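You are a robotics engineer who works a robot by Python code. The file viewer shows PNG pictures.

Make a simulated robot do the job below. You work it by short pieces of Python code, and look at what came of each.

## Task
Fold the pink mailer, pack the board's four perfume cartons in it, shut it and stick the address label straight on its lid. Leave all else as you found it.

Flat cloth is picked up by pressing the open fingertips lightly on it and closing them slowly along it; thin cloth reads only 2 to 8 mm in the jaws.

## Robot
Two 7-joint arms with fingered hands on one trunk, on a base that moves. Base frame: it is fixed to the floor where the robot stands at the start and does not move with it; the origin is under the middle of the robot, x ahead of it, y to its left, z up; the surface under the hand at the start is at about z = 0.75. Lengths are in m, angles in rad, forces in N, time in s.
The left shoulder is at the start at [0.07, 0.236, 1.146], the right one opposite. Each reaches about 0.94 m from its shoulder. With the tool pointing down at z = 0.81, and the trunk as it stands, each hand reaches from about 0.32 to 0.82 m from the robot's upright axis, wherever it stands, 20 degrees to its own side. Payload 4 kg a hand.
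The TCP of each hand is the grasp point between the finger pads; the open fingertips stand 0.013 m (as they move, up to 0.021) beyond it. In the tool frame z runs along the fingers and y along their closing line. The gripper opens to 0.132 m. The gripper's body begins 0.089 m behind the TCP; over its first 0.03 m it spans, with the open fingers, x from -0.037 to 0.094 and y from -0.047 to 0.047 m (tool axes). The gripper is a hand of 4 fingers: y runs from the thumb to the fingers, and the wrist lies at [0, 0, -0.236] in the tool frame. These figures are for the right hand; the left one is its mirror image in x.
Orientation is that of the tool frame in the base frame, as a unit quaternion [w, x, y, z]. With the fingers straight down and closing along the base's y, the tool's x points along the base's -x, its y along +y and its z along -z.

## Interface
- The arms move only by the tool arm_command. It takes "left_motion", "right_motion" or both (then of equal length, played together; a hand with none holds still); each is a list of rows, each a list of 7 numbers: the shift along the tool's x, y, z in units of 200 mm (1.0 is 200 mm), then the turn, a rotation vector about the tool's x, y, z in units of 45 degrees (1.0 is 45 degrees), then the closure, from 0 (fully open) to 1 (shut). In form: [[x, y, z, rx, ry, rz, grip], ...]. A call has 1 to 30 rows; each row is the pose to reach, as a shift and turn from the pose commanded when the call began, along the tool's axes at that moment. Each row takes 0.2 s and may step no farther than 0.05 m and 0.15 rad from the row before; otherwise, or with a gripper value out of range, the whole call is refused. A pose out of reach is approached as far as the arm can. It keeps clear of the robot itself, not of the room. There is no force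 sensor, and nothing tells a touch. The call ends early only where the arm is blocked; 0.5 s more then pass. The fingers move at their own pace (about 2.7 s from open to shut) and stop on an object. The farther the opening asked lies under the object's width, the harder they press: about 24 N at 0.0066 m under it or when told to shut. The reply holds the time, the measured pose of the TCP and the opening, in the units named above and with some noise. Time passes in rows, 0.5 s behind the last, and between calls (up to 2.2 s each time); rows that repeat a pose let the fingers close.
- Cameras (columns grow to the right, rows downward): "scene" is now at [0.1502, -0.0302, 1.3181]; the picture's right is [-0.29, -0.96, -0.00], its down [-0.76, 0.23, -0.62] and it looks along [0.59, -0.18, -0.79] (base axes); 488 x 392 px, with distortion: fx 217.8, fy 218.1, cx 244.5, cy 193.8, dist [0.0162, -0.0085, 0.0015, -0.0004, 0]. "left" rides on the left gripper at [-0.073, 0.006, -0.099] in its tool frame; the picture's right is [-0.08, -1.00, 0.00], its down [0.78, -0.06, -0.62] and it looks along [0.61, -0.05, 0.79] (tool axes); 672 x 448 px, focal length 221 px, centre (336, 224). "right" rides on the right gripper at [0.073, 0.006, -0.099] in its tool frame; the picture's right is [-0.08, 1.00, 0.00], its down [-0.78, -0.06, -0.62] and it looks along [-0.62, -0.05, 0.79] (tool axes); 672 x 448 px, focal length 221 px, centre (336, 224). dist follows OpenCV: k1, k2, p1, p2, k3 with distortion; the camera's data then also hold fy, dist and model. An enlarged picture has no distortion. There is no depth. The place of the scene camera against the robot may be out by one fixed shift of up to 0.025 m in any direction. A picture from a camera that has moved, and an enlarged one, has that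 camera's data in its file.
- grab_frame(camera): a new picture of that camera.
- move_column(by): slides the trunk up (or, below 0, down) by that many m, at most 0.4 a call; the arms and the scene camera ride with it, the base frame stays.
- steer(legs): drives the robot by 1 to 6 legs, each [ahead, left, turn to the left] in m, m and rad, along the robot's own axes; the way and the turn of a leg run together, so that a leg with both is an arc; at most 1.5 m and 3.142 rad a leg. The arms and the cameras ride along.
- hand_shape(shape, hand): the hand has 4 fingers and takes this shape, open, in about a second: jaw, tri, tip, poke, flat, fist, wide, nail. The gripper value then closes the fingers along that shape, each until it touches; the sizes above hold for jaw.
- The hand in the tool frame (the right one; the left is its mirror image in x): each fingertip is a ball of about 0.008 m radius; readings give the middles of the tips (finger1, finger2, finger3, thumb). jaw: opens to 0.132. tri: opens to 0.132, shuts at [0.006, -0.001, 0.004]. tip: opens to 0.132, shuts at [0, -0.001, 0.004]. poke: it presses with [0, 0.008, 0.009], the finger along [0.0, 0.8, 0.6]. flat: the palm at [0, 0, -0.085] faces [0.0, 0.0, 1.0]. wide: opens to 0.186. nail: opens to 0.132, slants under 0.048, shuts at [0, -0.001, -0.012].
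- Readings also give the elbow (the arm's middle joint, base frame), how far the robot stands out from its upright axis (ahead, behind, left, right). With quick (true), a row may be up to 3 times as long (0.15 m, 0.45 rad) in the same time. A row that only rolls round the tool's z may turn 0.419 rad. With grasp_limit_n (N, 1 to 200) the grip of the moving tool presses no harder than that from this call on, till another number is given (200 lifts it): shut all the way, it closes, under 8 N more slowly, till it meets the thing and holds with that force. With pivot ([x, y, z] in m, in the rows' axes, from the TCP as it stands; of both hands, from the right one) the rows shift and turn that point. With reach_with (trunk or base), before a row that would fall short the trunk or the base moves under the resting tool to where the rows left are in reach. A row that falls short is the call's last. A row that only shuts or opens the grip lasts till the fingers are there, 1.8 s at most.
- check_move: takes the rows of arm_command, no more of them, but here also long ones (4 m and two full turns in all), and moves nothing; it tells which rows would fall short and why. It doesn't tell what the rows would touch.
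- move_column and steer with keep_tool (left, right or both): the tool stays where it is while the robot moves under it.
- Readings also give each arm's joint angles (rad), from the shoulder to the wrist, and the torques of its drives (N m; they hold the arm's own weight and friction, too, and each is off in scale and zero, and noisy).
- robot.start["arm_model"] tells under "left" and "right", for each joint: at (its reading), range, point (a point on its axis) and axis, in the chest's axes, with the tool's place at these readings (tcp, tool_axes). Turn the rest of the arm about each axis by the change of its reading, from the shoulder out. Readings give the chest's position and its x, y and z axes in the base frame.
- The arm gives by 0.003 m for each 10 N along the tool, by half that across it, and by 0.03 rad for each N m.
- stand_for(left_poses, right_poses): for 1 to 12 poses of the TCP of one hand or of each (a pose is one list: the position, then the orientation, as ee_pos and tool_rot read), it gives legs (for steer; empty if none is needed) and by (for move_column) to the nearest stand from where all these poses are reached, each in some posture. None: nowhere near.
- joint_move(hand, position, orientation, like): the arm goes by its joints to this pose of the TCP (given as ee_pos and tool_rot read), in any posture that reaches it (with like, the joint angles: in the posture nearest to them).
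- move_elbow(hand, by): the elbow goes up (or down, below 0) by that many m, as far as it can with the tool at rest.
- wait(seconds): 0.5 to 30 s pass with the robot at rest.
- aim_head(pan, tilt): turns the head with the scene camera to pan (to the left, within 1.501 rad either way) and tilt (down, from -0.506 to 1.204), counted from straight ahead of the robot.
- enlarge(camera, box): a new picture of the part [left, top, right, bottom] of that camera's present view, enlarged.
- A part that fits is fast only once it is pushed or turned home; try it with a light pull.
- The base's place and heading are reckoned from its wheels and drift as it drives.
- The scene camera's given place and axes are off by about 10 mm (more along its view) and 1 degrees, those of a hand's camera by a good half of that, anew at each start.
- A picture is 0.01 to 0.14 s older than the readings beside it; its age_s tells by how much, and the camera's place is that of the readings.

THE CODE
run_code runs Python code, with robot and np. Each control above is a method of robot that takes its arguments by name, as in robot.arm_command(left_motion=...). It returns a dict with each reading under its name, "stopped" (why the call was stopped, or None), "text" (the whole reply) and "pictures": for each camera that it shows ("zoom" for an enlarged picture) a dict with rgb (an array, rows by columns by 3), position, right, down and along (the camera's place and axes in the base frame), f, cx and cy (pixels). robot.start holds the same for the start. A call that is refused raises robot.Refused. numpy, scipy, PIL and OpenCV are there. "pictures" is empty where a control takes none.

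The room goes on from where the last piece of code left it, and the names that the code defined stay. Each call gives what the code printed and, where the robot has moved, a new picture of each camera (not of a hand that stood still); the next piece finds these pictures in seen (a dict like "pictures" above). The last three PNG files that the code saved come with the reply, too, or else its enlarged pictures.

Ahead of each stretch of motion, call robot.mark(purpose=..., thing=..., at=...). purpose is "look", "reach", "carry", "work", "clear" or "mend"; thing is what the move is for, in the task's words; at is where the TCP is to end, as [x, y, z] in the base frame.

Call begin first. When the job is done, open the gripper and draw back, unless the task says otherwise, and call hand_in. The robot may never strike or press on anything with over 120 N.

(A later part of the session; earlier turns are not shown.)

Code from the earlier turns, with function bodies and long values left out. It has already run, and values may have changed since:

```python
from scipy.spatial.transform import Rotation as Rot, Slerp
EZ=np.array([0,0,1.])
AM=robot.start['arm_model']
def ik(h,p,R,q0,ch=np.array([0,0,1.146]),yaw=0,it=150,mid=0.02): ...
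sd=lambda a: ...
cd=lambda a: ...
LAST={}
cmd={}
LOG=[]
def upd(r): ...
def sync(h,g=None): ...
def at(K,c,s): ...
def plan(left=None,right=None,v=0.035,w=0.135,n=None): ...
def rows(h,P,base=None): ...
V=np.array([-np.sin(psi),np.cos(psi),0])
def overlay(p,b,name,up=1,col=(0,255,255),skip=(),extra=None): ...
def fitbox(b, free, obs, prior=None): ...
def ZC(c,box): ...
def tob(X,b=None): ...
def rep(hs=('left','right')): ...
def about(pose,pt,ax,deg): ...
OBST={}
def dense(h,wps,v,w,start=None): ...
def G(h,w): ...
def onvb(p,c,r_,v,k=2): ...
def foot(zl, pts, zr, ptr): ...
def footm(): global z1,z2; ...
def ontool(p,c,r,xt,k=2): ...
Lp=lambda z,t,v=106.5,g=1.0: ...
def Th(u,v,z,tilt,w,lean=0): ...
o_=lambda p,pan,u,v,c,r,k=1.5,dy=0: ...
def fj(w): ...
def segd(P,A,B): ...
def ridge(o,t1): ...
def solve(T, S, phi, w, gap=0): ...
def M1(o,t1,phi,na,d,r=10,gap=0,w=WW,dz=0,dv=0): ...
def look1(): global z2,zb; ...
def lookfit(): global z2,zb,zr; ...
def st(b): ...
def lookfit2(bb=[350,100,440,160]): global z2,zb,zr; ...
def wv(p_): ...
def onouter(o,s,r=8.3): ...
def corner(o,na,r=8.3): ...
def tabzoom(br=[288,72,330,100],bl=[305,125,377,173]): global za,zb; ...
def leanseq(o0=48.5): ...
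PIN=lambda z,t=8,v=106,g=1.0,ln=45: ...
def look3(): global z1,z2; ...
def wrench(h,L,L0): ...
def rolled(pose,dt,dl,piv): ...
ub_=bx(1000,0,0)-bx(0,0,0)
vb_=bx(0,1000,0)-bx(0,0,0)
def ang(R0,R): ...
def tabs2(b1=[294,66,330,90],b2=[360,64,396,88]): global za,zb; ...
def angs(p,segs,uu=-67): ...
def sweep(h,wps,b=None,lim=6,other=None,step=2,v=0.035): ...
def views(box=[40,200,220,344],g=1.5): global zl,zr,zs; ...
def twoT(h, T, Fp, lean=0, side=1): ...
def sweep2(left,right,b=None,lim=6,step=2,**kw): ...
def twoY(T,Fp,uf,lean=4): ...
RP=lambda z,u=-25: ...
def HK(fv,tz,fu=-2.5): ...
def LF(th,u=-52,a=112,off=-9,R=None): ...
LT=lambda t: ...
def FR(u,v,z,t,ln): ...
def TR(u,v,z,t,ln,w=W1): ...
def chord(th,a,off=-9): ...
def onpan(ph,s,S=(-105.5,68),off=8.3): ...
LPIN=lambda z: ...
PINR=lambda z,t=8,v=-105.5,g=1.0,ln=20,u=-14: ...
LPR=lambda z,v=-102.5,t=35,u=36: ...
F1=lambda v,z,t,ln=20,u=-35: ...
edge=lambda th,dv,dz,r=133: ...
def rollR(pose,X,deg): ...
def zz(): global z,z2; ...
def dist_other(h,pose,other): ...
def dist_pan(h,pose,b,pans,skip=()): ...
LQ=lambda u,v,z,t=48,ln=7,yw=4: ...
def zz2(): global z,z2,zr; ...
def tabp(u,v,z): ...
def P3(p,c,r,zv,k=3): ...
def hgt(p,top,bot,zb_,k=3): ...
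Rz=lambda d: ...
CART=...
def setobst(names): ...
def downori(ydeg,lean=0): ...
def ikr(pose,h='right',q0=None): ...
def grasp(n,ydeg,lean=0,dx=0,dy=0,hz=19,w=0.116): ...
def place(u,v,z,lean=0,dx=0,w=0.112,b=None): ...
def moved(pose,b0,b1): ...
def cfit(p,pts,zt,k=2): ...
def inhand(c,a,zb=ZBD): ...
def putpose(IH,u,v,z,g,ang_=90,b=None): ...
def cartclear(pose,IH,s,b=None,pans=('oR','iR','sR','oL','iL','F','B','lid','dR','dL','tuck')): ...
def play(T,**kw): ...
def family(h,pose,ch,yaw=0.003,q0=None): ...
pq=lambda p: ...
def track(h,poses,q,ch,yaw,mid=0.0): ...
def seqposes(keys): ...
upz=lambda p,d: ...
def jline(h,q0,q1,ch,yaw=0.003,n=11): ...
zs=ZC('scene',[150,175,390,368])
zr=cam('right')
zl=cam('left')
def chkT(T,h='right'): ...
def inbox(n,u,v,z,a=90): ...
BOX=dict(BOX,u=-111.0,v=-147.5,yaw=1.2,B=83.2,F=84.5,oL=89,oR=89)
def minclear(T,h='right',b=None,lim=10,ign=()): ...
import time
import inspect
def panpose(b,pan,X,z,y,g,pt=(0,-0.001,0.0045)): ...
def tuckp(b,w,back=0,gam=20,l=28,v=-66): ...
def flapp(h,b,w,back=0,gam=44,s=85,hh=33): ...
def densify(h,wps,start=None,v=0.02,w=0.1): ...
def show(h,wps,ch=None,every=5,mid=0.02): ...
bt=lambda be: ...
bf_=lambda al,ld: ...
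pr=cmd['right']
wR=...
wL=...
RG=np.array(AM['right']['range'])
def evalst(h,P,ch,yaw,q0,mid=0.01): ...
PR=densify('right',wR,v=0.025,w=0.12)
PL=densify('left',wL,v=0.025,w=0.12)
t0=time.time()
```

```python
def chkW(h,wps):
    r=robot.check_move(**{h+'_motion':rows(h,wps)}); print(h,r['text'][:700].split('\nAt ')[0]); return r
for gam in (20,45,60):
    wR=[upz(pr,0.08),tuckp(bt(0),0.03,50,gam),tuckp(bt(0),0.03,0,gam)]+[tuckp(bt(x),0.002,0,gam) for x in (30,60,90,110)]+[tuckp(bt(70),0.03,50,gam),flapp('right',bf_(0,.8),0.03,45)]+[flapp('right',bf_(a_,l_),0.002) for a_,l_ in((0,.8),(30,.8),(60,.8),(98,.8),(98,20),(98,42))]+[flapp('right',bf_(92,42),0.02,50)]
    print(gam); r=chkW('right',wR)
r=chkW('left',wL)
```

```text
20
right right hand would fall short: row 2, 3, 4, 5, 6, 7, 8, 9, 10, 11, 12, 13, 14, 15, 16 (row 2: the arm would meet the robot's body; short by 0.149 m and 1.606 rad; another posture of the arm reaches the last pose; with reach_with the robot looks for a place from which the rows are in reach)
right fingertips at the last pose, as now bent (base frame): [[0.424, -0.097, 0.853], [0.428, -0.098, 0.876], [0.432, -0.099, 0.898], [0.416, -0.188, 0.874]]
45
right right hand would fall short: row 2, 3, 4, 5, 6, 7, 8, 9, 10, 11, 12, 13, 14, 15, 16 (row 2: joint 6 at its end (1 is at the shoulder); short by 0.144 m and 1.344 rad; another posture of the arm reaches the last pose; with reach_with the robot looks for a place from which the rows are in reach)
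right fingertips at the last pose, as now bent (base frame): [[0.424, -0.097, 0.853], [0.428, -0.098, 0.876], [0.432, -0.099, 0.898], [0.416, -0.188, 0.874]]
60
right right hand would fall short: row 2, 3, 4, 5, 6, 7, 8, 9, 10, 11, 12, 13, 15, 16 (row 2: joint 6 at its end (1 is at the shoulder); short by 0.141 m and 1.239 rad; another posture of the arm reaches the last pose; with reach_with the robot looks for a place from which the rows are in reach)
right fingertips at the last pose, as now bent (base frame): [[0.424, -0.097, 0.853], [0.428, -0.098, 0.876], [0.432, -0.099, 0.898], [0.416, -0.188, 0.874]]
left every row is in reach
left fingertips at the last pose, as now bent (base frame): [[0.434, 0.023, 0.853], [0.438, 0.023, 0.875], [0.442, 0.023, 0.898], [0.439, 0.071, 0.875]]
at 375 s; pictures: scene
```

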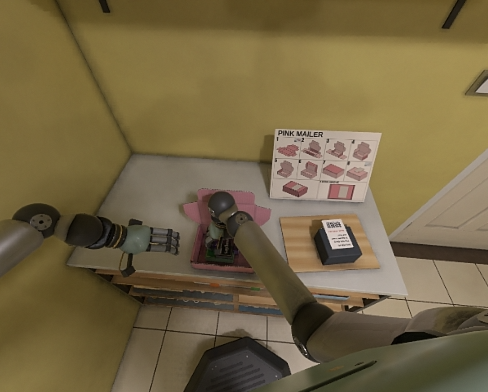

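```python
ch=np.array(LAST['chest position'])
def allfam(h,pose,ch,yaw,seeds=10):
    rng=np.random.default_rng(0); found=[]
    for k in range(seeds):
        q0=np.array([0.6,0.5,-0.6,1.4,0,0,0])+rng.uniform(-1,1,7)*[0.5,0.5,1,0.4,1.2,1.5,1.5]
        q,e,er,_=ik(h,pose[0],pose[1],q0,ch,yaw,it=50,mid=0.0)
        if e>1e-3 or er>5e-3: continue
        if any(min(np.abs(q-x[1]).max() for x in f)<0.12 for f in found): continue
        f=family(h,pose,ch,yaw,q)
        if f: found.append(f)
    for f in found:
        print('   ',len(f),np.round(f[0][1],2),np.round(f[0][2],2),'..',np.round(f[-1][1],2),np.round(f[-1][2],2))
for nme,p_ in (('now',pr),('up',upz(pr,0.08)),('t0',tuckp(bt(0),.002,0,45)),('t55',tuckp(bt(55),.002,0,45)),('t110',tuckp(bt(110),.002,0,45)),('f0',flapp('right',bf_(0,.8),.002)),('f98',flapp('right',bf_(98,.8),.002)),('f98b',flapp('right',bf_(98,42),.002))):
    print(nme); allfam('right',p_,ch,0.26)
def tuckh(h,b,w,back=0,gam=45,l=30,v=62):
    sg=1 if h=='left' else -1
    p=panpose(b,'tuck',(266+l,sg*v,-1),(-sd(gam),-sg*cd(gam),0),(0,0,-1),G(h,w)); return (p[0]-p[1][:,2]*back/1000,p[1],p[2])
for gam in (20,45):
    w_=[tuckh('left',bt(0),0.03,50,gam)]+[tuckh('left',bt(x),0.002,0,gam) for x in (0,30,60,90,110)]+[tuckh('left',bt(70),0.03,50,gam)]+wL
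    chkW('left',w_)
```

```text
now
    41 [ 0.78  0.27 -1.05  1.21 -1.47 -0.77  1.04] [ 0.37 -0.32  1.13] .. [ 1.58  0.03 -2.56  1.44 -0.58  0.13  1.82] [ 0.44 -0.22  1.34]
    67 [ 0.36 -0.14 -0.03  1.22 -1.44 -1.69  0.3 ] [ 0.24 -0.23  1.05] .. [ 0.37 -0.12 -0.58  1.21  1.47 -1.69 -2.1 ] [ 0.24 -0.22  1.06]
up
    32 [ 1.12  0.37 -1.44  1.46 -1.47 -0.4   1.4 ] [ 0.43 -0.33  1.23] .. [ 1.79  0.06 -2.55  1.63 -0.59  0.18  1.89] [ 0.44 -0.23  1.42]
    50 [ 0.27 -0.37  0.16  1.55 -1.1  -2.01 -0.22] [ 0.19 -0.17  1.06] .. [ 0.44  0.12 -0.81  1.54  1.13 -2.02 -1.57] [ 0.28 -0.29  1.06]
t0
    56 [ 0.51  0.64 -0.29  1.53 -1.47 -0.14  2.24] [ 0.32 -0.47  1.13] .. [ 1.82  0.85 -2.55  1.71 -0.03  0.4   2.96] [ 0.41 -0.5   1.4 ]
t55
    89 [ 0.03 -0.39  0.74  1.99 -1.46 -0.81  0.7 ] [ 0.11 -0.2   1.04] .. [ 1.49  0.97 -2.55  2.07  0.65 -0.46  1.8 ] [ 0.38 -0.53  1.32]
t110
    82 [-0.12 -0.33  0.73  1.49 -1.26  0.14 -0.6 ] [ 0.07 -0.23  1.03] .. [ 0.66  0.69 -2.11  1.44  1.47 -0.04  0.85] [ 0.32 -0.47  1.13]
f0
    59 [ 0.34  0.64 -0.15  1.4  -1.47 -0.17 -1.17] [ 0.28 -0.48  1.11] .. [ 1.64  0.92 -2.55  1.61  0.02  0.44 -0.34] [ 0.4  -0.52  1.36]
f98
    65 [ 0.23  0.29 -0.5   1.88 -1.47 -1.77  0.87] [ 0.23 -0.37  1.04] .. [ 0.86  0.55 -1.82  1.89  1.44 -1.76 -0.87] [ 0.37 -0.41  1.16]
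    7 [-0.08 -0.38 -0.31  1.91  1.31 -0.75 -2.35] [ 0.08 -0.18  1.05] .. [-0.02 -0.22 -0.45  1.88  1.46 -0.85 -2.28] [ 0.11 -0.23  1.03]
f98b
    29 [-0.51 -0.39 -0.23  1.65  0.54  0.35 -1.69] [-0.05 -0.22  1.07] .. [-0.09  0.14 -1.06  1.47  1.47 -0.16 -1.22] [ 0.1  -0.34  1.02]
left every row is in reach
left fingertips at the last pose, as now bent (base frame): [[0.434, 0.023, 0.853], [0.438, 0.023, 0.875], [0.442, 0.023, 0.898], [0.439, 0.071, 0.875]]
left every row is in reach
left fingertips at the last pose, as now bent (base frame): [[0.434, 0.023, 0.853], [0.438, 0.023, 0.875], [0.442, 0.023, 0.898], [0.439, 0.071, 0.875]]
at 375 s; pictures: scene
```

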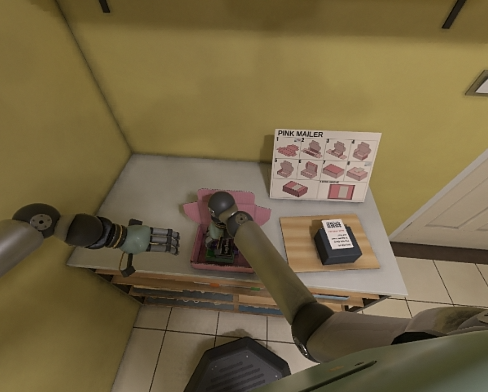

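```python
def lean_(p,deg,du=0,dv=0,dz=0):
    q=about(p,p[0],vb_,-deg); return (q[0]+(ub_*du+vb_*dv+EZ*dz)/1000,q[1],q[2])
print(np.round(lean_(pr,30)[1][:,2],2))
fl=[flapp('right',bf_(a_,l_),0.002) for a_,l_ in((0,.8),(30,.8),(60,.8),(98,.8),(98,20),(98,42))]+[flapp('right',bf_(92,42),0.02,50)]
for dl in (20,35,50):
    a1=upz(pr,0.035); a2=lean_(pr,dl,0,-30,90)
    a3=flapp('right',bf_(60,.8),0.03,70); 
    print(dl); chkW('right',[a1,a2,a3,flapp('right',bf_(0,.8),0.03,45)]+fl)
for gam in (20,45):
    w_=[tuckh('left',bt(0),0.03,50,gam)]+[tuckh('left',bt(x),0.002,0,gam) for x in (0,30,60,90,110)]+[tuckh('left',bt(70),0.03,50,gam)]+wL
    P=densify('left',w_); r=evalst('left',P,ch,0.26,LAST['left_joint angles'],0.0); print(gam,r[0],np.round(r[1],2),r[2]); print(np.round(r[4]@V,2)[::3])
```

```text
[ 0.49 -0.1  -0.87]
20
right right hand would fall short: row 10, 11 (row 10: joint 6 at its end (1 is at the shoulder); short by 0.008 m and 0.087 rad; another posture of the arm reaches the last pose; with reach_with the robot looks for a place from which the rows are in reach)
right fingertips at the last pose, as now bent (base frame): [[0.424, -0.097, 0.853], [0.428, -0.098, 0.876], [0.432, -0.099, 0.898], [0.416, -0.188, 0.874]]
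35
right right hand would fall short: row 10, 11 (row 10: joint 6 at its end (1 is at the shoulder); short by 0.008 m and 0.087 rad; another posture of the arm reaches the last pose; with reach_with the robot looks for a place from which the rows are in reach)
right fingertips at the last pose, as now bent (base frame): [[0.424, -0.097, 0.853], [0.428, -0.098, 0.876], [0.432, -0.099, 0.898], [0.416, -0.188, 0.874]]
50
right right hand would fall short: row 10, 11 (row 10: joint 6 at its end (1 is at the shoulder); short by 0.009 m and 0.105 rad; another posture of the arm reaches the last pose; with reach_with the robot looks for a place from which the rows are in reach)
right fingertips at the last pose, as now bent (base frame): [[0.424, -0.097, 0.853], [0.428, -0.098, 0.876], [0.432, -0.099, 0.898], [0.416, -0.188, 0.874]]
20 0.19695772385150745 [1.65 0.3  0.01 0.01 0.01 0.37 0.7 ] 0.411408086477298
[0.41 0.39 0.37 0.33 0.26 0.24 0.23 0.2  0.19 0.21 0.22 0.22 0.22 0.25
 0.26 0.29 0.3  0.3  0.28 0.26 0.24 0.24 0.23 0.23 0.23 0.23 0.24 0.23
 0.23 0.22 0.21 0.2  0.19]
45 0.0003122753104388443 [1.37 0.29 0.05 0.24 0.01 0.74 1.06] 0.4267732507824376
[0.41 0.39 0.37 0.35 0.32 0.25 0.21 0.29 0.36 0.39 0.4  0.39 0.37 0.33
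 0.38 0.42 0.42 0.42 0.4  0.38 0.36 0.33 0.31 0.29 0.27 0.33 0.36 0.37
 0.36 0.34 0.31 0.3  0.29 0.31]
at 375 s; pictures: scene
```

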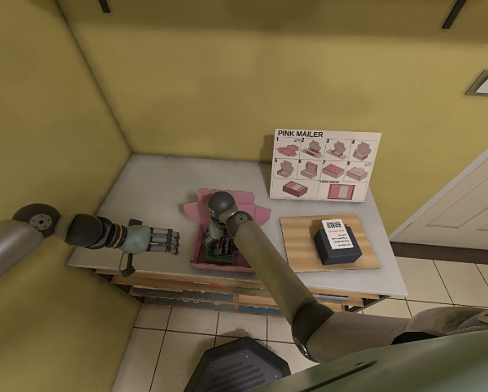

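```python
def best(h,pose,ch,yaw):
    Rc=Rot.from_euler('z',yaw).as_matrix(); sg=1 if h=='left' else -1; out=(-9,None,None)
    for q0 in ([0.6,0.5,-1.0,1.5,0,-0.3,0],):
        q,e,er,_=ik(h,pose[0],pose[1],q0,ch,yaw,it=35,mid=0.02)
        if e>2e-3 or er>1e-2: continue
        for _,q,el in family(h,pose,ch,yaw,q)[::2]:
            lat=sg*(Rc.T@(el-ch))[1]
            m=min(1.47-abs(q[4]),1.45-abs(q[5]),q[1]+0.1,q[3]-0.35,2.45-q[3],(0.46-el@V)*8 if sg>0 else 9,(q[2]+2.2))
            if m>out[0]: out=(m,q,el)
    return out
KR=[flapp('right',bf_(0,.8),.03,45),flapp('right',bf_(98,.8),.002),flapp('right',bf_(98,42),.002),flapp('right',bf_(92,42),.02,50)]
KL=[tuckh('left',bt(0),0.03,45),tuckh('left',bt(110),0.002),flapp('left',bf_(0,.8),.03,45),flapp('left',bf_(98,.8),.002),flapp('left',bf_(92,42),.02,50)]
t0=time.time()
for (x,y,yaw,z) in ((-0.02,-0.108,0.26,1.365),(-0.02,-0.108,0.26,1.44),(-0.02,-0.108,0.1,1.365),(-0.04,-0.06,0.1,1.365),(-0.04,-0.06,0.1,1.28),(-0.08,-0.06,0.0,1.33),(-0.08,-0.03,0.0,1.33),(-0.10,-0.08,0.0,1.30),(-0.04,-0.03,0.1,1.365)):
    c_=np.array([x+.005,y,z]); print((x,y,yaw,z),'R',[round(best('right',p_,c_,yaw)[0],2) for p_ in KR],'L',[round(best('left',p_,c_,yaw)[0],2) for p_ in KL])
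print(time.time()-t0)
```

```text
(-0.02, -0.108, 0.26, 1.365) R [np.float64(0.74), np.float64(-0.18), np.float64(0.15), np.float64(0.2)] L [np.float64(0.18), np.float64(0.58), np.float64(-0.11), np.float64(0.46), np.float64(0.59)]
(-0.02, -0.108, 0.26, 1.44) R [np.float64(0.8), np.float64(0.19), np.float64(0.1), np.float64(0.14)] L [np.float64(-0.16), np.float64(0.37), -9, np.float64(0.46), np.float64(0.49)]
(-0.02, -0.108, 0.1, 1.365) R [np.float64(0.65), np.float64(-0.15), np.float64(0.14), np.float64(0.21)] L [np.float64(0.39), np.float64(0.75), np.float64(0.25), np.float64(0.43), np.float64(0.59)]
(-0.04, -0.06, 0.1, 1.365) R [np.float64(0.62), np.float64(-0.06), np.float64(0.26), np.float64(0.29)] L [np.float64(0.4), np.float64(0.64), np.float64(0.19), np.float64(0.45), np.float64(0.5)]
(-0.04, -0.06, 0.1, 1.28) R [np.float64(0.55), np.float64(-0.26), np.float64(0.26), np.float64(0.3)] L [np.float64(0.41), np.float64(0.68), np.float64(0.34), np.float64(-0.08), np.float64(0.48)]
(-0.08, -0.06, 0.0, 1.33) R [np.float64(0.52), np.float64(0.01), np.float64(0.26), np.float64(0.32)] L [np.float64(0.35), np.float64(0.72), np.float64(0.14), np.float64(0.42), np.float64(0.53)]
(-0.08, -0.03, 0.0, 1.33) R [np.float64(0.48), np.float64(0.27), np.float64(0.31), np.float64(0.37)] L [np.float64(0.4), np.float64(0.65), np.float64(0.2), np.float64(0.39), np.float64(0.47)]
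(-0.1, -0.08, 0.0, 1.3) R [np.float64(0.5), np.float64(-0.12), np.float64(0.22), np.float64(0.28)] L [np.float64(0.17), np.float64(0.77), np.float64(-0.03), np.float64(0.4), np.float64(0.58)]
(-0.04, -0.03, 0.1, 1.365) R [np.float64(0.6), np.float64(0.03), np.float64(0.3), np.float64(0.36)] L [np.float64(0.37), np.float64(0.59), np.float64(0.24), np.float64(0.39), np.float64(0.44)]
16.67840886116028
at 375 s; pictures: none, as the robot has not moved
```

```python
def keys(gam,s):
    KR=[flapp('right',bf_(0,.8),.03,35,gam,s),flapp('right',bf_(80,.8),.002,0,gam,s),flapp('right',bf_(97,10),.002,0,gam,s),flapp('right',bf_(97,38),.002,0,gam,s),flapp('right',bf_(92,38),.02,45,gam,s)]
    KL=[tuckh('left',bt(0),0.03,40),flapp('left',bf_(0,.8),.03,35,gam,s),flapp('left',bf_(97,10),.002,0,gam,s),flapp('left',bf_(92,38),.02,45,gam,s)]
    return KR,KL
t0=time.time()
for gam,s_ in ((46,85),):
  KR,KL=keys(gam,s_)
  for (x,y,yaw,z) in ((-0.02,-0.108,0.26,1.365),(-0.02,-0.108,0.1,1.365),(-0.02,-0.108,0.1,1.41),(-0.03,-0.09,0.1,1.39),(-0.05,-0.09,0.0,1.39),(-0.05,-0.07,0.05,1.38),(-0.04,-0.07,0.15,1.38),(-0.06,-0.07,0.0,1.36)):
    c_=np.array([x+.005,y,z]); print(gam,(x,y,yaw,z),'R',np.round([best('right',p_,c_,yaw)[0] for p_ in KR],2),'L',np.round([best('left',p_,c_,yaw)[0] for p_ in KL],2), 'shV %.3f'%((c_+Rz(np.degrees(yaw))@[0.07,0.236,0])@V))
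print(time.time()-t0)
fl=[flapp('right',bf_(a_,l_),0.002,0,46) for a_,l_ in((0,.8),(30,.8),(60,.8),(80,.8),(97,10),(97,24),(97,38))]+[flapp('right',bf_(92,38),0.02,45,46)]
chkW('right',[upz(pr,0.035),lean_(pr,30,0,-30,90),flapp('right',bf_(60,.8),0.03,70),flapp('right',bf_(0,.8),0.03,35,46)]+fl);
```

```text
46 (-0.02, -0.108, 0.26, 1.365) R [ 0.76  0.3  -0.22  0.18  0.2 ] L [ 0.18 -0.11  0.43  0.59] shV 0.136
46 (-0.02, -0.108, 0.1, 1.365) R [ 0.69  0.33 -0.16  0.17  0.22] L [0.4  0.23 0.45 0.6 ] shV 0.136
46 (-0.02, -0.108, 0.1, 1.41) R [ 0.71  0.36 -0.03  0.16  0.2 ] L [0.41 0.09 0.53 0.56] shV 0.136
46 (-0.03, -0.09, 0.1, 1.39) R [ 0.68  0.34 -0.07  0.19  0.25] L [0.41 0.13 0.47 0.55] shV 0.153
46 (-0.05, -0.09, 0.0, 1.39) R [0.63 0.41 0.24 0.19 0.24] L [0.42 0.16 0.49 0.57] shV 0.148
46 (-0.05, -0.07, 0.05, 1.38) R [0.63 0.4  0.24 0.24 0.29] L [0.4  0.14 0.45 0.52] shV 0.170
46 (-0.04, -0.07, 0.15, 1.38) R [ 0.67  0.36 -0.07  0.24  0.29] L [0.27 0.01 0.42 0.51] shV 0.173
46 (-0.06, -0.07, 0.0, 1.36) R [0.57 0.44 0.22 0.25 0.3 ] L [0.41 0.22 0.42 0.53] shV 0.167
15.87110948562622
right right hand would fall short: row 12 (row 12: joint 3, 6 at its end (1 is at the shoulder); short by 0.045 m and 0.07 rad; another posture of the arm reaches the last pose; with reach_with the robot looks for a place from which the rows are in reach)
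right fingertips at the last pose, as now bent (base frame): [[0.432, -0.098, 0.859], [0.437, -0.099, 0.881], [0.442, -0.1, 0.904], [0.424, -0.189, 0.88]]
at 375 s; pictures: scene
```

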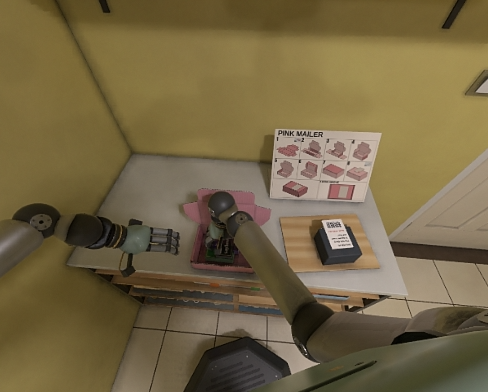

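```python
a1=upz(pr,0.035); a2=lean_(pr,28,-15,0,105); a2=(a2[0],a2[1],G('right',0.04))
T=plan(right=[a1,a2],v=0.035)
m=minclear(T['right'],'right',lim=8); print(m,min(dist_other('right',p,cmd['left'])[0] for p in T['right']))
if chkT(T['right']) and m>=0:
    robot.mark(purpose='clear',thing='Samples perfume carton',at=a2[0].tolist())
    play(T); rep()
print([k for k in LAST.keys()])
```

```text
99 59.31518114255337
every row is in reach
left t=376.9 tcp(box) [-58.8 152.9 150.2] err [0.5 0.8 1.6] rot [-0.11 -0.01 -0.01] w 0.0307 elb [0.115 0.399 1.18 ] q [ 0.74  0.78 -1.03  1.65 -1.07 -0.    0.29]
   tool [[-22.6, 23.1, 4.7], [-0.1, 23.2, 5.2], [22.6, 23.8, 4.8], [-0.4, -24.8, 2.5]]
   box [[-79.9, 128.8, 156.6], [-57.9, 131.5, 160.5], [-35.9, 134.4, 165.4], [-58.5, 170.9, 133.0]] tq [18.51, 7.01, 10.18, 5.61, 0.71, 0.62, 0.25]
right t=376.9 tcp(box) [ -4.1   0.  154.3] err [-0.6  0.4  0.7] rot [-0.23 -0.13 -0.2 ] w 0.0436 elb [ 0.256 -0.372  1.05 ] q [ 0.33  0.32 -0.92  1.92 -0.13 -1.77 -0.19]
   tool [[24.0, 28.3, 5.8], [-0.7, 29.2, 4.7], [-23.1, 29.8, 5.1], [-0.2, -32.2, 4.2]]
   box [[-22.2, 27.6, 136.4], [-0.9, 28.9, 148.8], [19.2, 29.8, 158.9], [-2.4, -32.3, 152.5]] tq [11.19, -1.84, 3.73, 6.88, 0.36, -0.04, -0.04]
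['stopped', 'time', 'left_ee_pos', 'left_tool_rot', 'left_grip_width', 'left_shape', 'left_fingertips', 'left_joint angles', 'left_joint torques', 'left_elbow', 'right_ee_pos', 'right_tool_rot', 'right_grip_width', 'right_shape', 'right_fingertips', 'right_joint angles', 'right_joint torques', 'right_elbow', 'trunk travel left (down, up)', 'robot x, y, heading', 'stands out', 'chest position', 'chest axes', 'head pan, tilt', "left joints allow a turn about the tool's z of", "right joints allow a turn about the tool's z of", 'right hand out of reach, approached as far as the arm can']
at 377 s; pictures: scene, right
```

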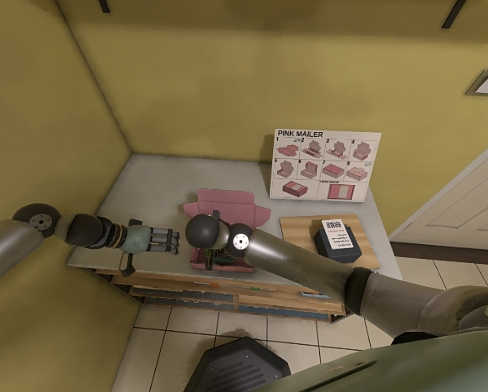

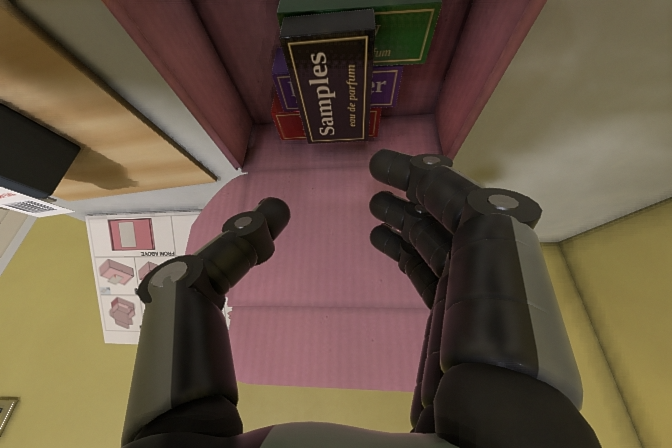

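```python
zpre=ZC('scene',[170,170,400,300])
b0=np.array(LAST['robot x, y, heading']); print(b0)
robot.mark(purpose='reach',thing="mailer's lid flaps",at=[0.42,-0.178,0.905])
r=upd(robot.steer(legs=[[-0.036,0.033,-0.26]])); LOG.append({k_:v_ for k_,v_ in r.items() if k_!='pictures'})
b1=np.array(LAST['robot x, y, heading']); print(b1,r['stopped'])
Rd=Rz(np.degrees(b1[2]-b0[2]))
for h in cmd:
    cmd[h][0]=Rd@(cmd[h][0]-np.r_[b0[:2],0])+np.r_[b1[:2],0]; cmd[h][1]=Rd@cmd[h][1]
rep(); views([150,175,390,368])
```

```text
[-0.0196 -0.1084  0.26  ]
[-0.0585 -0.0846 -0.006 ] None
left t=378.2 tcp(box) [-47.6  56.1 149.3] err [1.4 6.3 0.7] rot [-0.01  0.15  0.14] w 0.0307 elb [0.207 0.373 1.176] q [ 0.74  0.77 -1.03  1.65 -1.07 -0.    0.29]
   tool [[-22.6, 23.1, 4.7], [-0.1, 23.2, 5.2], [22.6, 23.8, 4.8], [-0.4, -24.8, 2.5]]
   box [[-74.2, 38.3, 155.7], [-52.2, 35.2, 159.5], [-30.2, 32.2, 164.4], [-42.6, 73.5, 132.1]] tq [18.54, 6.89, 10.13, 5.12, 0.8, 0.6, 0.3]
right t=378.2 tcp(box) [ -35.2 -107.   154.7] err [0.1 5.  1.1] rot [-0.11  0.12 -0.16] w 0.0404 elb [ 0.139 -0.404  1.051] q [ 0.33  0.31 -0.91  1.92 -0.13 -1.77 -0.2 ]
   tool [[23.1, 27.8, 5.4], [-0.1, 28.1, 5.3], [-23.9, 27.7, 5.6], [-0.1, -30.9, 3.6]]
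   box [[-45.0, -76.2, 137.7], [-25.1, -81.0, 148.5], [-4.6, -86.6, 159.3], [-42.0, -137.3, 153.2]] tq [11.77, -1.2, 3.21, 7.57, 0.37, -0.07, 0.01]
at 378 s; pictures: scene, right, left, s.png, r.png, l.png
```

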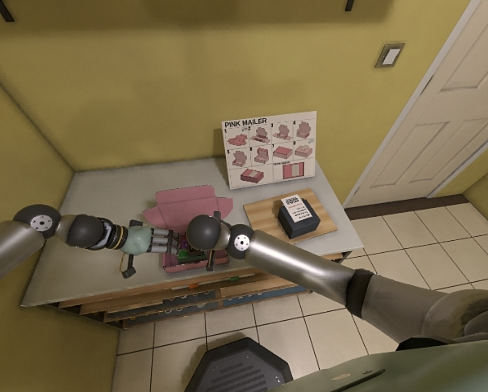

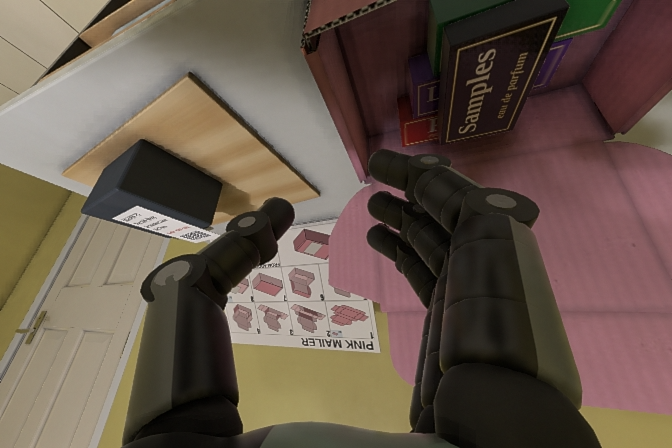

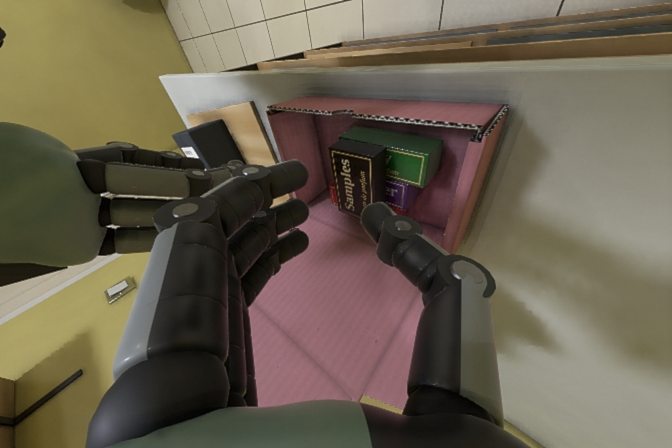

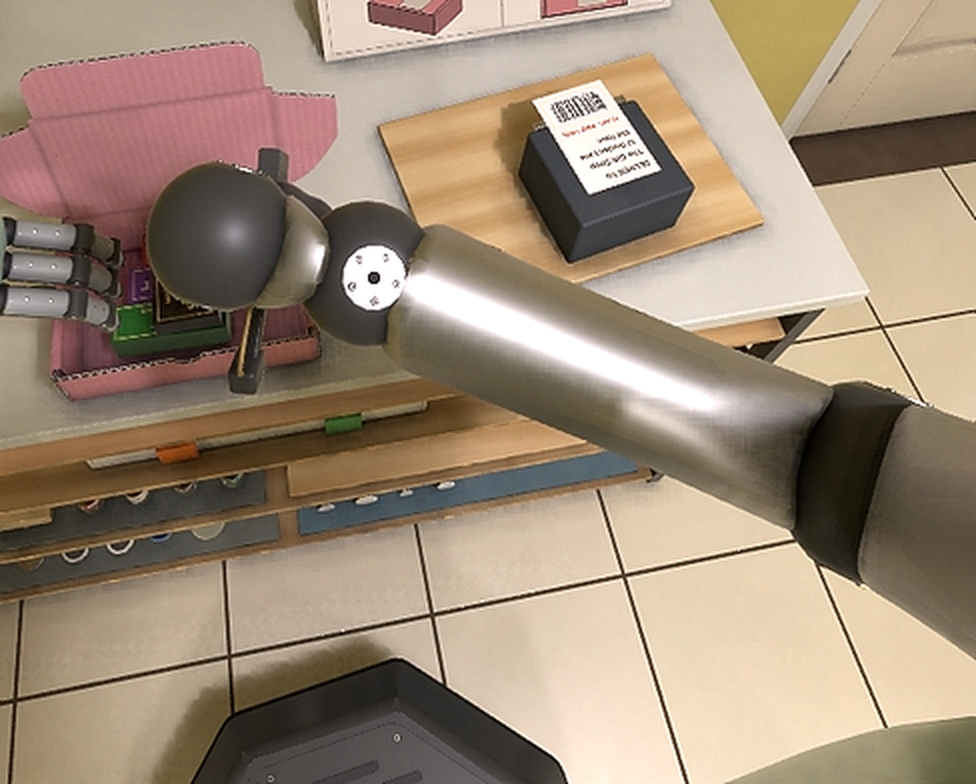

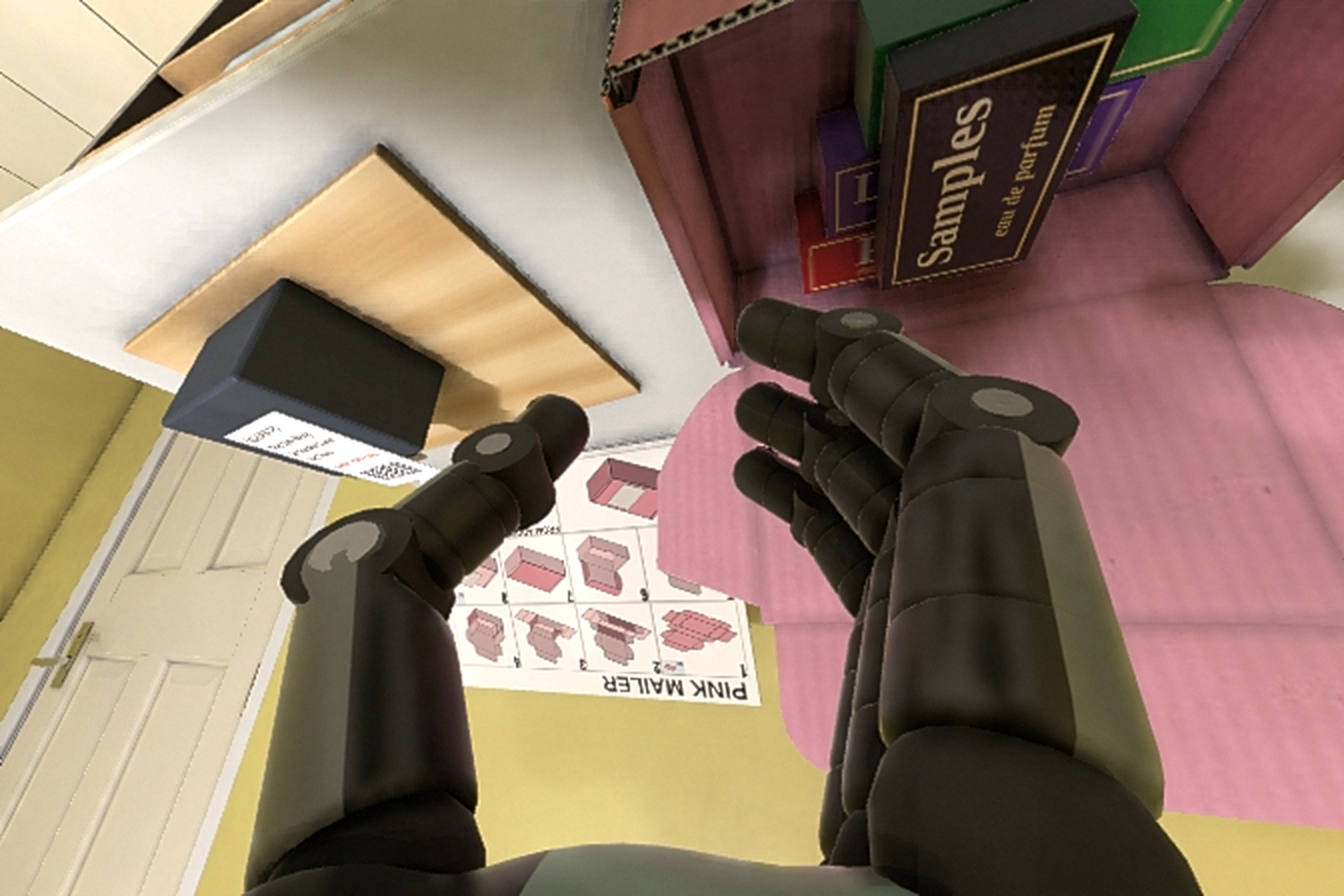

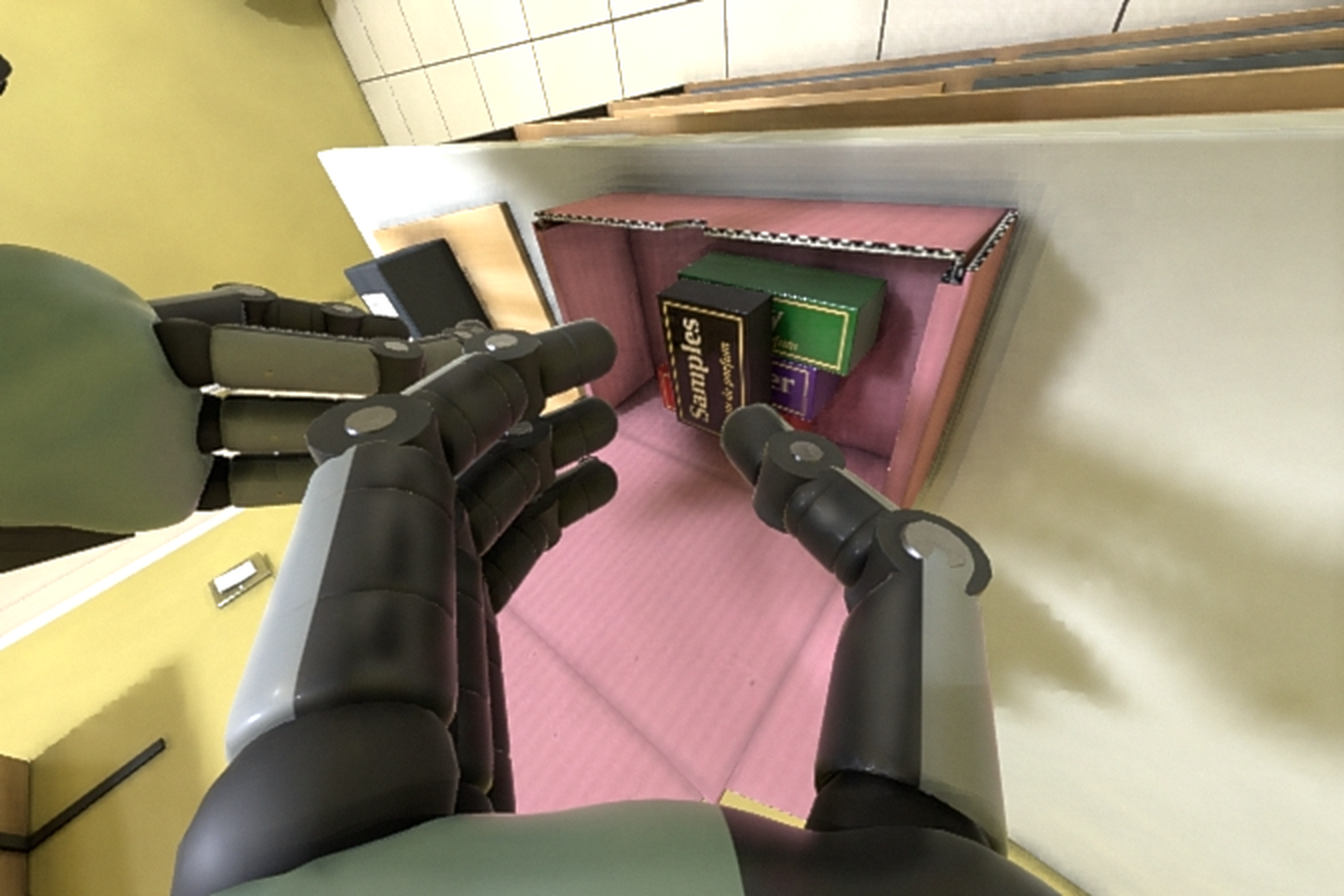

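```python
r=robot.grab_frame(camera='left'); print([k for k in r.keys()][:8])
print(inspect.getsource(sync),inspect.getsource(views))
print(LAST['chest position'],LAST['chest axes'])
views([135,175,255,280])
overlay(zs,BOX,'s.png',2); overlay(zr,BOX,'r.png',2); overlay(zl,BOX,'l.png',2);
```

```text
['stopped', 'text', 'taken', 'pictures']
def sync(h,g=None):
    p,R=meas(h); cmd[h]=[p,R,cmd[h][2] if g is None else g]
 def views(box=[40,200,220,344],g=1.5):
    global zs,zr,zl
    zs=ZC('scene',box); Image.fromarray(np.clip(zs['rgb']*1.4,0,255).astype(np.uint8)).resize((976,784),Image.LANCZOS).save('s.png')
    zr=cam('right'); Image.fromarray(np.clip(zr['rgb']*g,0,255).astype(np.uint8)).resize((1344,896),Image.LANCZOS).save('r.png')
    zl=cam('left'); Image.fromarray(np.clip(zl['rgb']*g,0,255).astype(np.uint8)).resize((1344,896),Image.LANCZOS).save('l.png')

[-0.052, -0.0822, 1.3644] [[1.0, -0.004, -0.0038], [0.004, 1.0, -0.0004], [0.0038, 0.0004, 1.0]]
at 378 s; pictures: s.png, r.png, l.png
```

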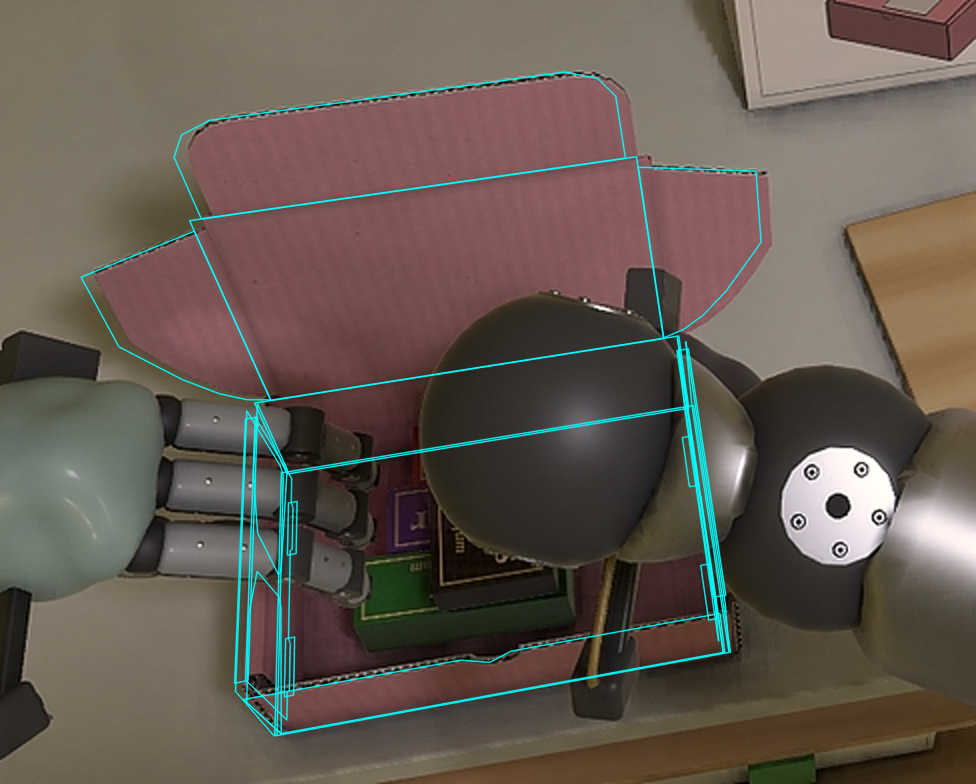

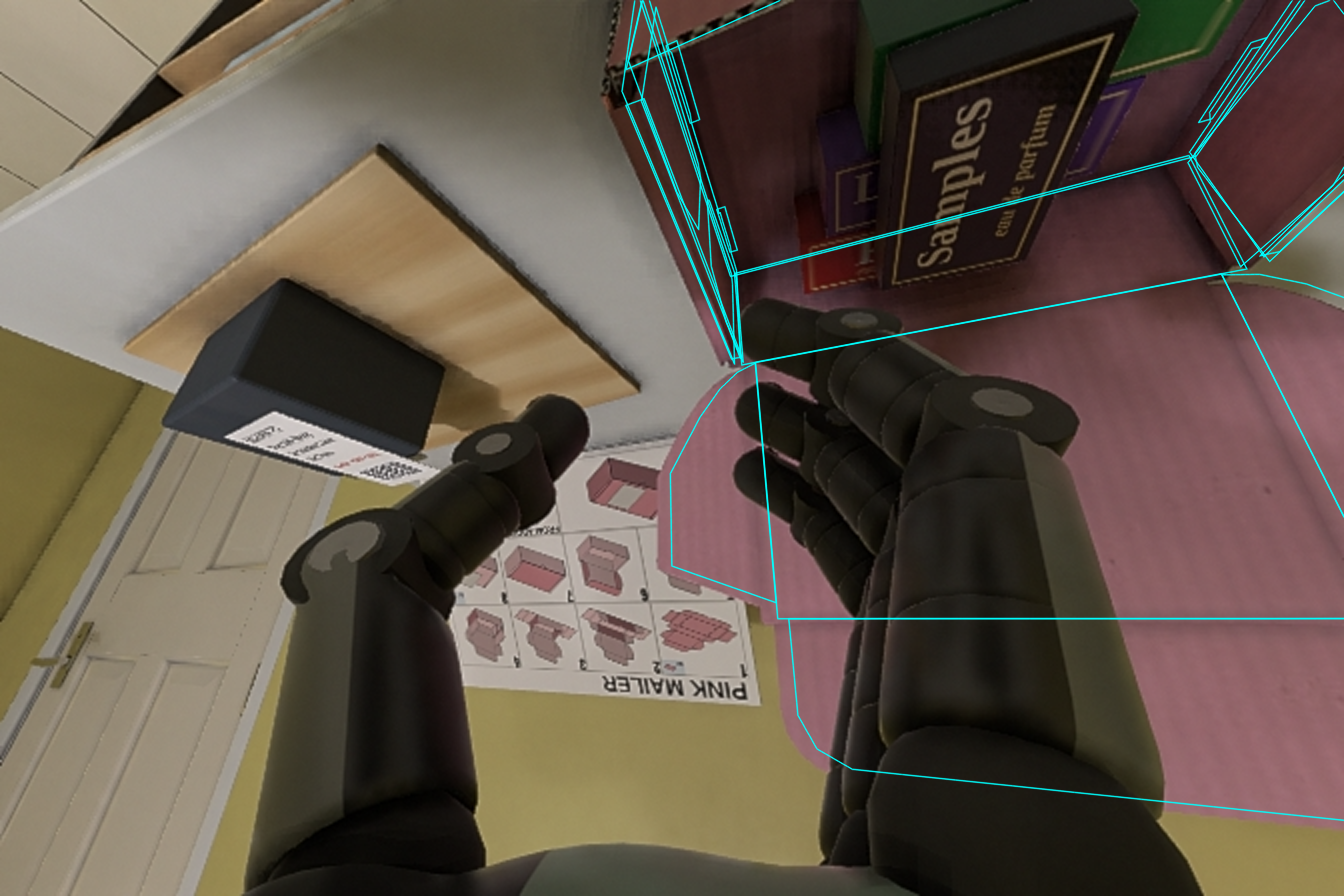

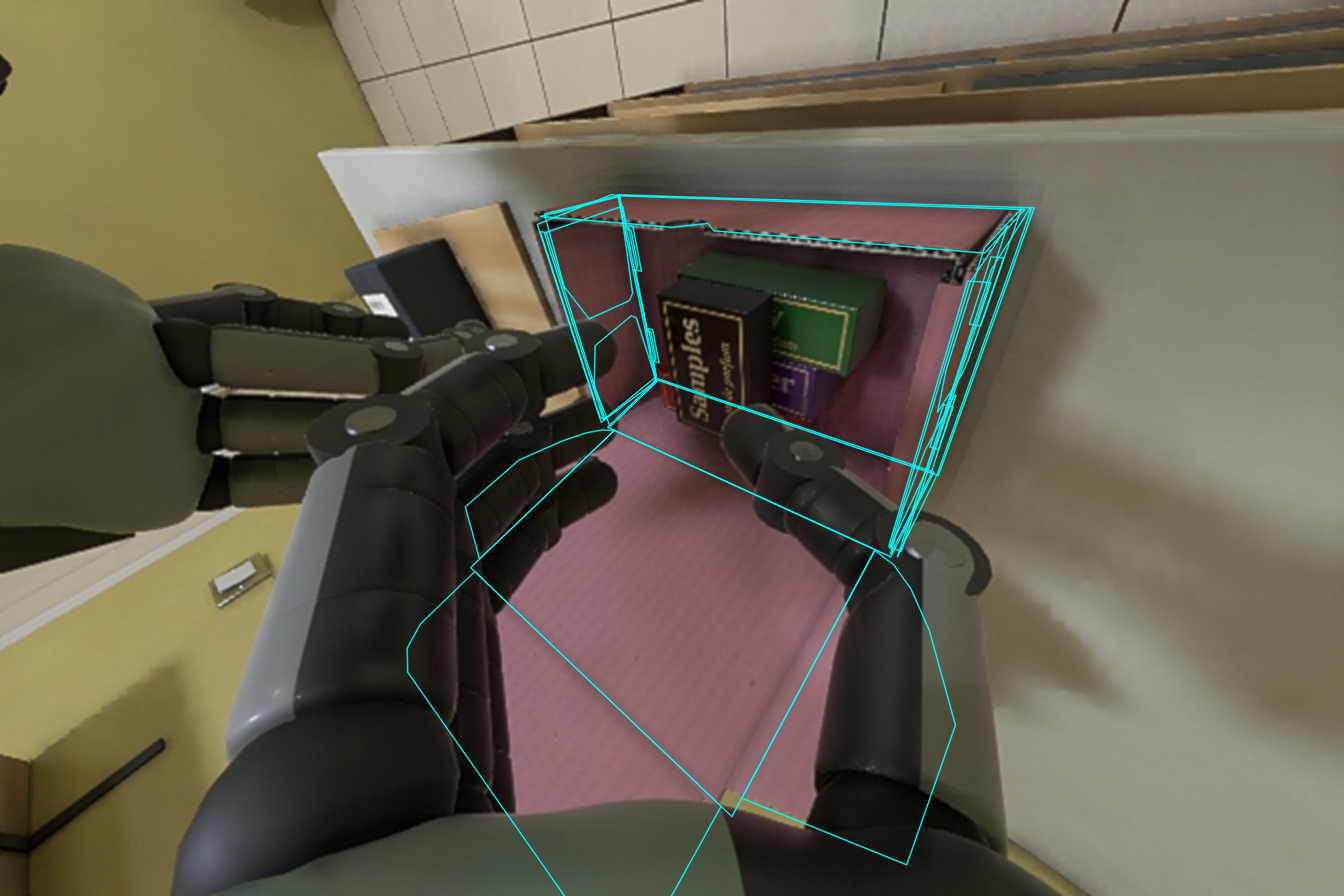

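```python
O=lambda p,pan,u,v,c_,r_:o_(p,pan,u,v,c_,r_,2)
oS=[O(zs,'lid',266,97.5,203,219),O(zs,'lid',266,-97.5,649,157),O(zs,'dL',240,151.5,93,276),O(zs,'dR',240,-151.5,769,175),O(zs,'dL',189,151.5,130,348),O(zs,'dR',189,-151.5,771,245),O(zs,'F',-132,105.3,256,700),O(zs,'F',-132,-105.3,738,613)]
oRr=[O(zr,'lid',266,-97.5,764,621),O(zr,'dR',240,-151.5,658,569),O(zr,'dR',189,-151.5,659,474),O(zr,'F',-132,-105.3,610,74),O(zr,'B',131.5,105.3,1229,273),O(zr,'B',131.5,-105.3,729,367)]
oLl=[O(zl,'F',-132,-105.3,537,215),O(zl,'F',-132,105.3,966,257),O(zl,'tuck',266,92.5,719,802),O(zl,'dL',259,97.5,725,790),O(zl,'F',-132,11,705,230)]
for nme,ob in (('S',oS),('R',oRr),('L',oLl)):
    print(nme); fitbox(BOX,['u','v','yaw'],ob)
bA=fitbox(BOX,['u','v','yaw','lid','B','dL','dR','F'],oS+oRr+oLl)
```

```text
S
{'u': -112.5, 'v': -153.2, 'yaw': 1.1} res [1.  0.3 0.9 1.5 0.8 1.4 0.  2.9]
R
{'u': -111.0, 'v': -152.9, 'yaw': 0.9} res [1.4 2.1 0.4 0.7 1.1 1.2]
L
{'u': -110.0, 'v': -151.6, 'yaw': 1.0} res [1.  1.  4.3 3.5 1.1]
{'u': -102.7, 'v': -152.5, 'yaw': 1.0, 'lid': -6.5, 'B': 90.8, 'dL': 1.6, 'dR': -2.4, 'F': 77.3} res [0.7 0.6 0.7 0.3 0.7 1.  2.  3.9 1.  1.4 0.5 0.2 0.3 1.4 0.4 2.2 6.1 2.1
 0.2]
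at 378 s; pictures: none, as the robot has not moved
```

```python
BOX=dict(BOX,u=-111.0,v=-152.4,yaw=1.0,dR=-3.5,dL=0.5)
for n in('disp','board','label','bar'): c_,R_,hs=OBST[n]; OBST[n]=(c_-V*0.005,R_,hs)
for n in CART: CART[n]['c']=CART[n]['c']-V[:2]*0.005
setobst(['rose','lav','lily','samp'])
for h in cmd: sync(h)
bt=lambda be:dict(BOX,tuck=be)
bf_=lambda al,ld,be=52:dict(BOX,tuck=be,dL=al,dR=al,lid=ld)
sh_=lambda p,du=0,dv=0,dz=0:(p[0]+(ub_*du+vb_*dv+EZ*dz)/1000,p[1],p[2])
def slerp(Ra,Rb,t): return Rot.from_rotvec(Rot.from_matrix(Rb@Ra.T).as_rotvec()*t).as_matrix()@Ra
GT=40
Lp=tuckh('left',bt(0),0.032,52,GT)
Lm=sh_(Lp,-60,5,-5); Lm=(Lm[0],slerp(cmd['left'][1],Lp[1],0.7),Lp[2])
Rp=flapp('right',dict(BOX,dR=0),0.032,52,46)
Rm_=sh_(Rp,-60,0,0); Rm_=(Rm_[0],slerp(cmd['right'][1],Rp[1],0.65),Rp[2])
T=plan(left=[Lm,Lp],right=[Rm_,Rp])
print(len(T['left']))
for h in T: print(h,minclear(T[h],h,lim=10)); chkT(T[h],h)
print(min(dist_other('left',a,b)[0] for a,b in zip(T['left'],T['right'])))
ch=np.array(LAST['chest position'])
wl=[Lm,Lp]+[tuckh('left',bt(x),0.002,0,GT) for x in (0,30,60,90,112)]+[tuckh('left',bt(70),0.03,50,GT),flapp('left',bf_(0,.8),0.03,50,46)]+[flapp('left',bf_(a_,l_),0.002,0,46) for a_,l_ in((0,.8),(30,.8),(60,.8),(85,.8),(97,10),(97,24),(97,40))]+[flapp('left',bf_(92,40),0.02,45,46)]
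wr=[Rm_,Rp]+[flapp('right',bf_(a_,l_),0.002,0,46) for a_,l_ in((0,.8),(30,.8),(60,.8),(85,.8),(97,10),(97,24),(97,40))]+[flapp('right',bf_(92,40),0.02,45,46)]
chkW('left',wl); chkW('right',wr)
r=evalst('left',densify('left',wl),ch,0.004,LAST['left_joint angles'],0.0); print(r[0],np.round(r[1],2)); print(np.round(r[4]@V,2)[::3])
```

```text
15
left 99
every row is in reach
right 99
every row is in reach
69.50250268329273
left every row is in reach
left fingertips at the last pose, as now bent (base frame): [[0.44, 0.016, 0.854], [0.444, 0.016, 0.876], [0.448, 0.016, 0.899], [0.445, 0.064, 0.876]]
right every row is in reach
right fingertips at the last pose, as now bent (base frame): [[0.427, -0.12, 0.853], [0.431, -0.121, 0.876], [0.435, -0.122, 0.898], [0.422, -0.178, 0.875]]
0.746712975862513 [0.01 0.01 0.06 0.38 0.01 0.01 0.71]
[0.4  0.39 0.38 0.37 0.36 0.34 0.29 0.25 0.32 0.36 0.37 0.38 0.36 0.34
 0.33 0.37 0.4  0.41 0.41 0.4  0.38 0.36 0.34 0.32 0.32 0.33 0.39 0.42
 0.42 0.41 0.38 0.33 0.36 0.36]
at 378 s; pictures: scene
```

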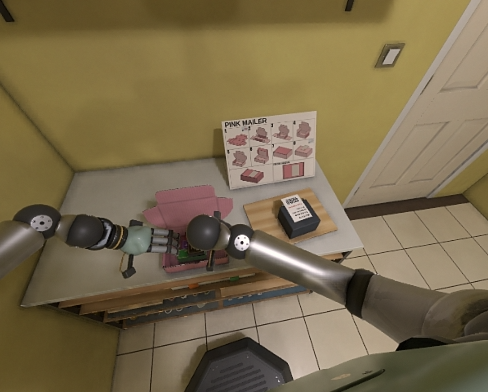

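```python
robot.mark(purpose='reach',thing="mailer's tuck flap",at=Lp[0].tolist())
play(T,grasp_limit_n=20); rep(); print('elbV',np.array(LAST['left_elbow'])@V)
views([135,160,265,275])
```

```text
left t=384.1 tcp(box) [ 96.7 106.3 262.8] err [-1.9  1.   1.9] rot [ 0.09 -0.32  0.01] w 0.0321 elb [0.332 0.28  1.303] q [ 1.38  0.47 -1.6   0.78 -1.21  0.82  1.9 ]
   tool [[-23.6, 24.1, 4.7], [-0.1, 23.2, 5.2], [22.6, 23.8, 4.8], [0.2, -26.4, 3.0]]
   box [[122.2, 87.5, 275.4], [119.5, 102.3, 257.2], [118.4, 117.2, 240.2], [70.2, 104.1, 263.3]] tq [26.59, 1.93, 8.96, 0.86, 0.24, 0.85, 0.25]
right t=384.1 tcp(box) [  87.7 -171.9  184.1] err [-0.9 -0.7 -0.8] rot [ 0.17 -0.06  0.28] w 0.0327 elb [ 0.267 -0.494  1.201] q [ 0.94  0.59 -0.9   0.99 -1.35  0.22 -1.27]
   tool [[23.1, 24.6, 4.8], [-0.2, 23.1, 4.7], [-23.3, 24.3, 5.2], [0.0, -25.7, 1.7]]
   box [[61.2, -184.5, 166.8], [64.4, -168.5, 183.4], [64.8, -152.1, 199.7], [113.1, -170.5, 180.3]] tq [20.85, 3.94, 6.09, 3.69, 0.22, 0.74, -0.07]
elbV 0.31645916507618455
at 384 s; pictures: scene, right, left, s.png, r.png, l.png
```

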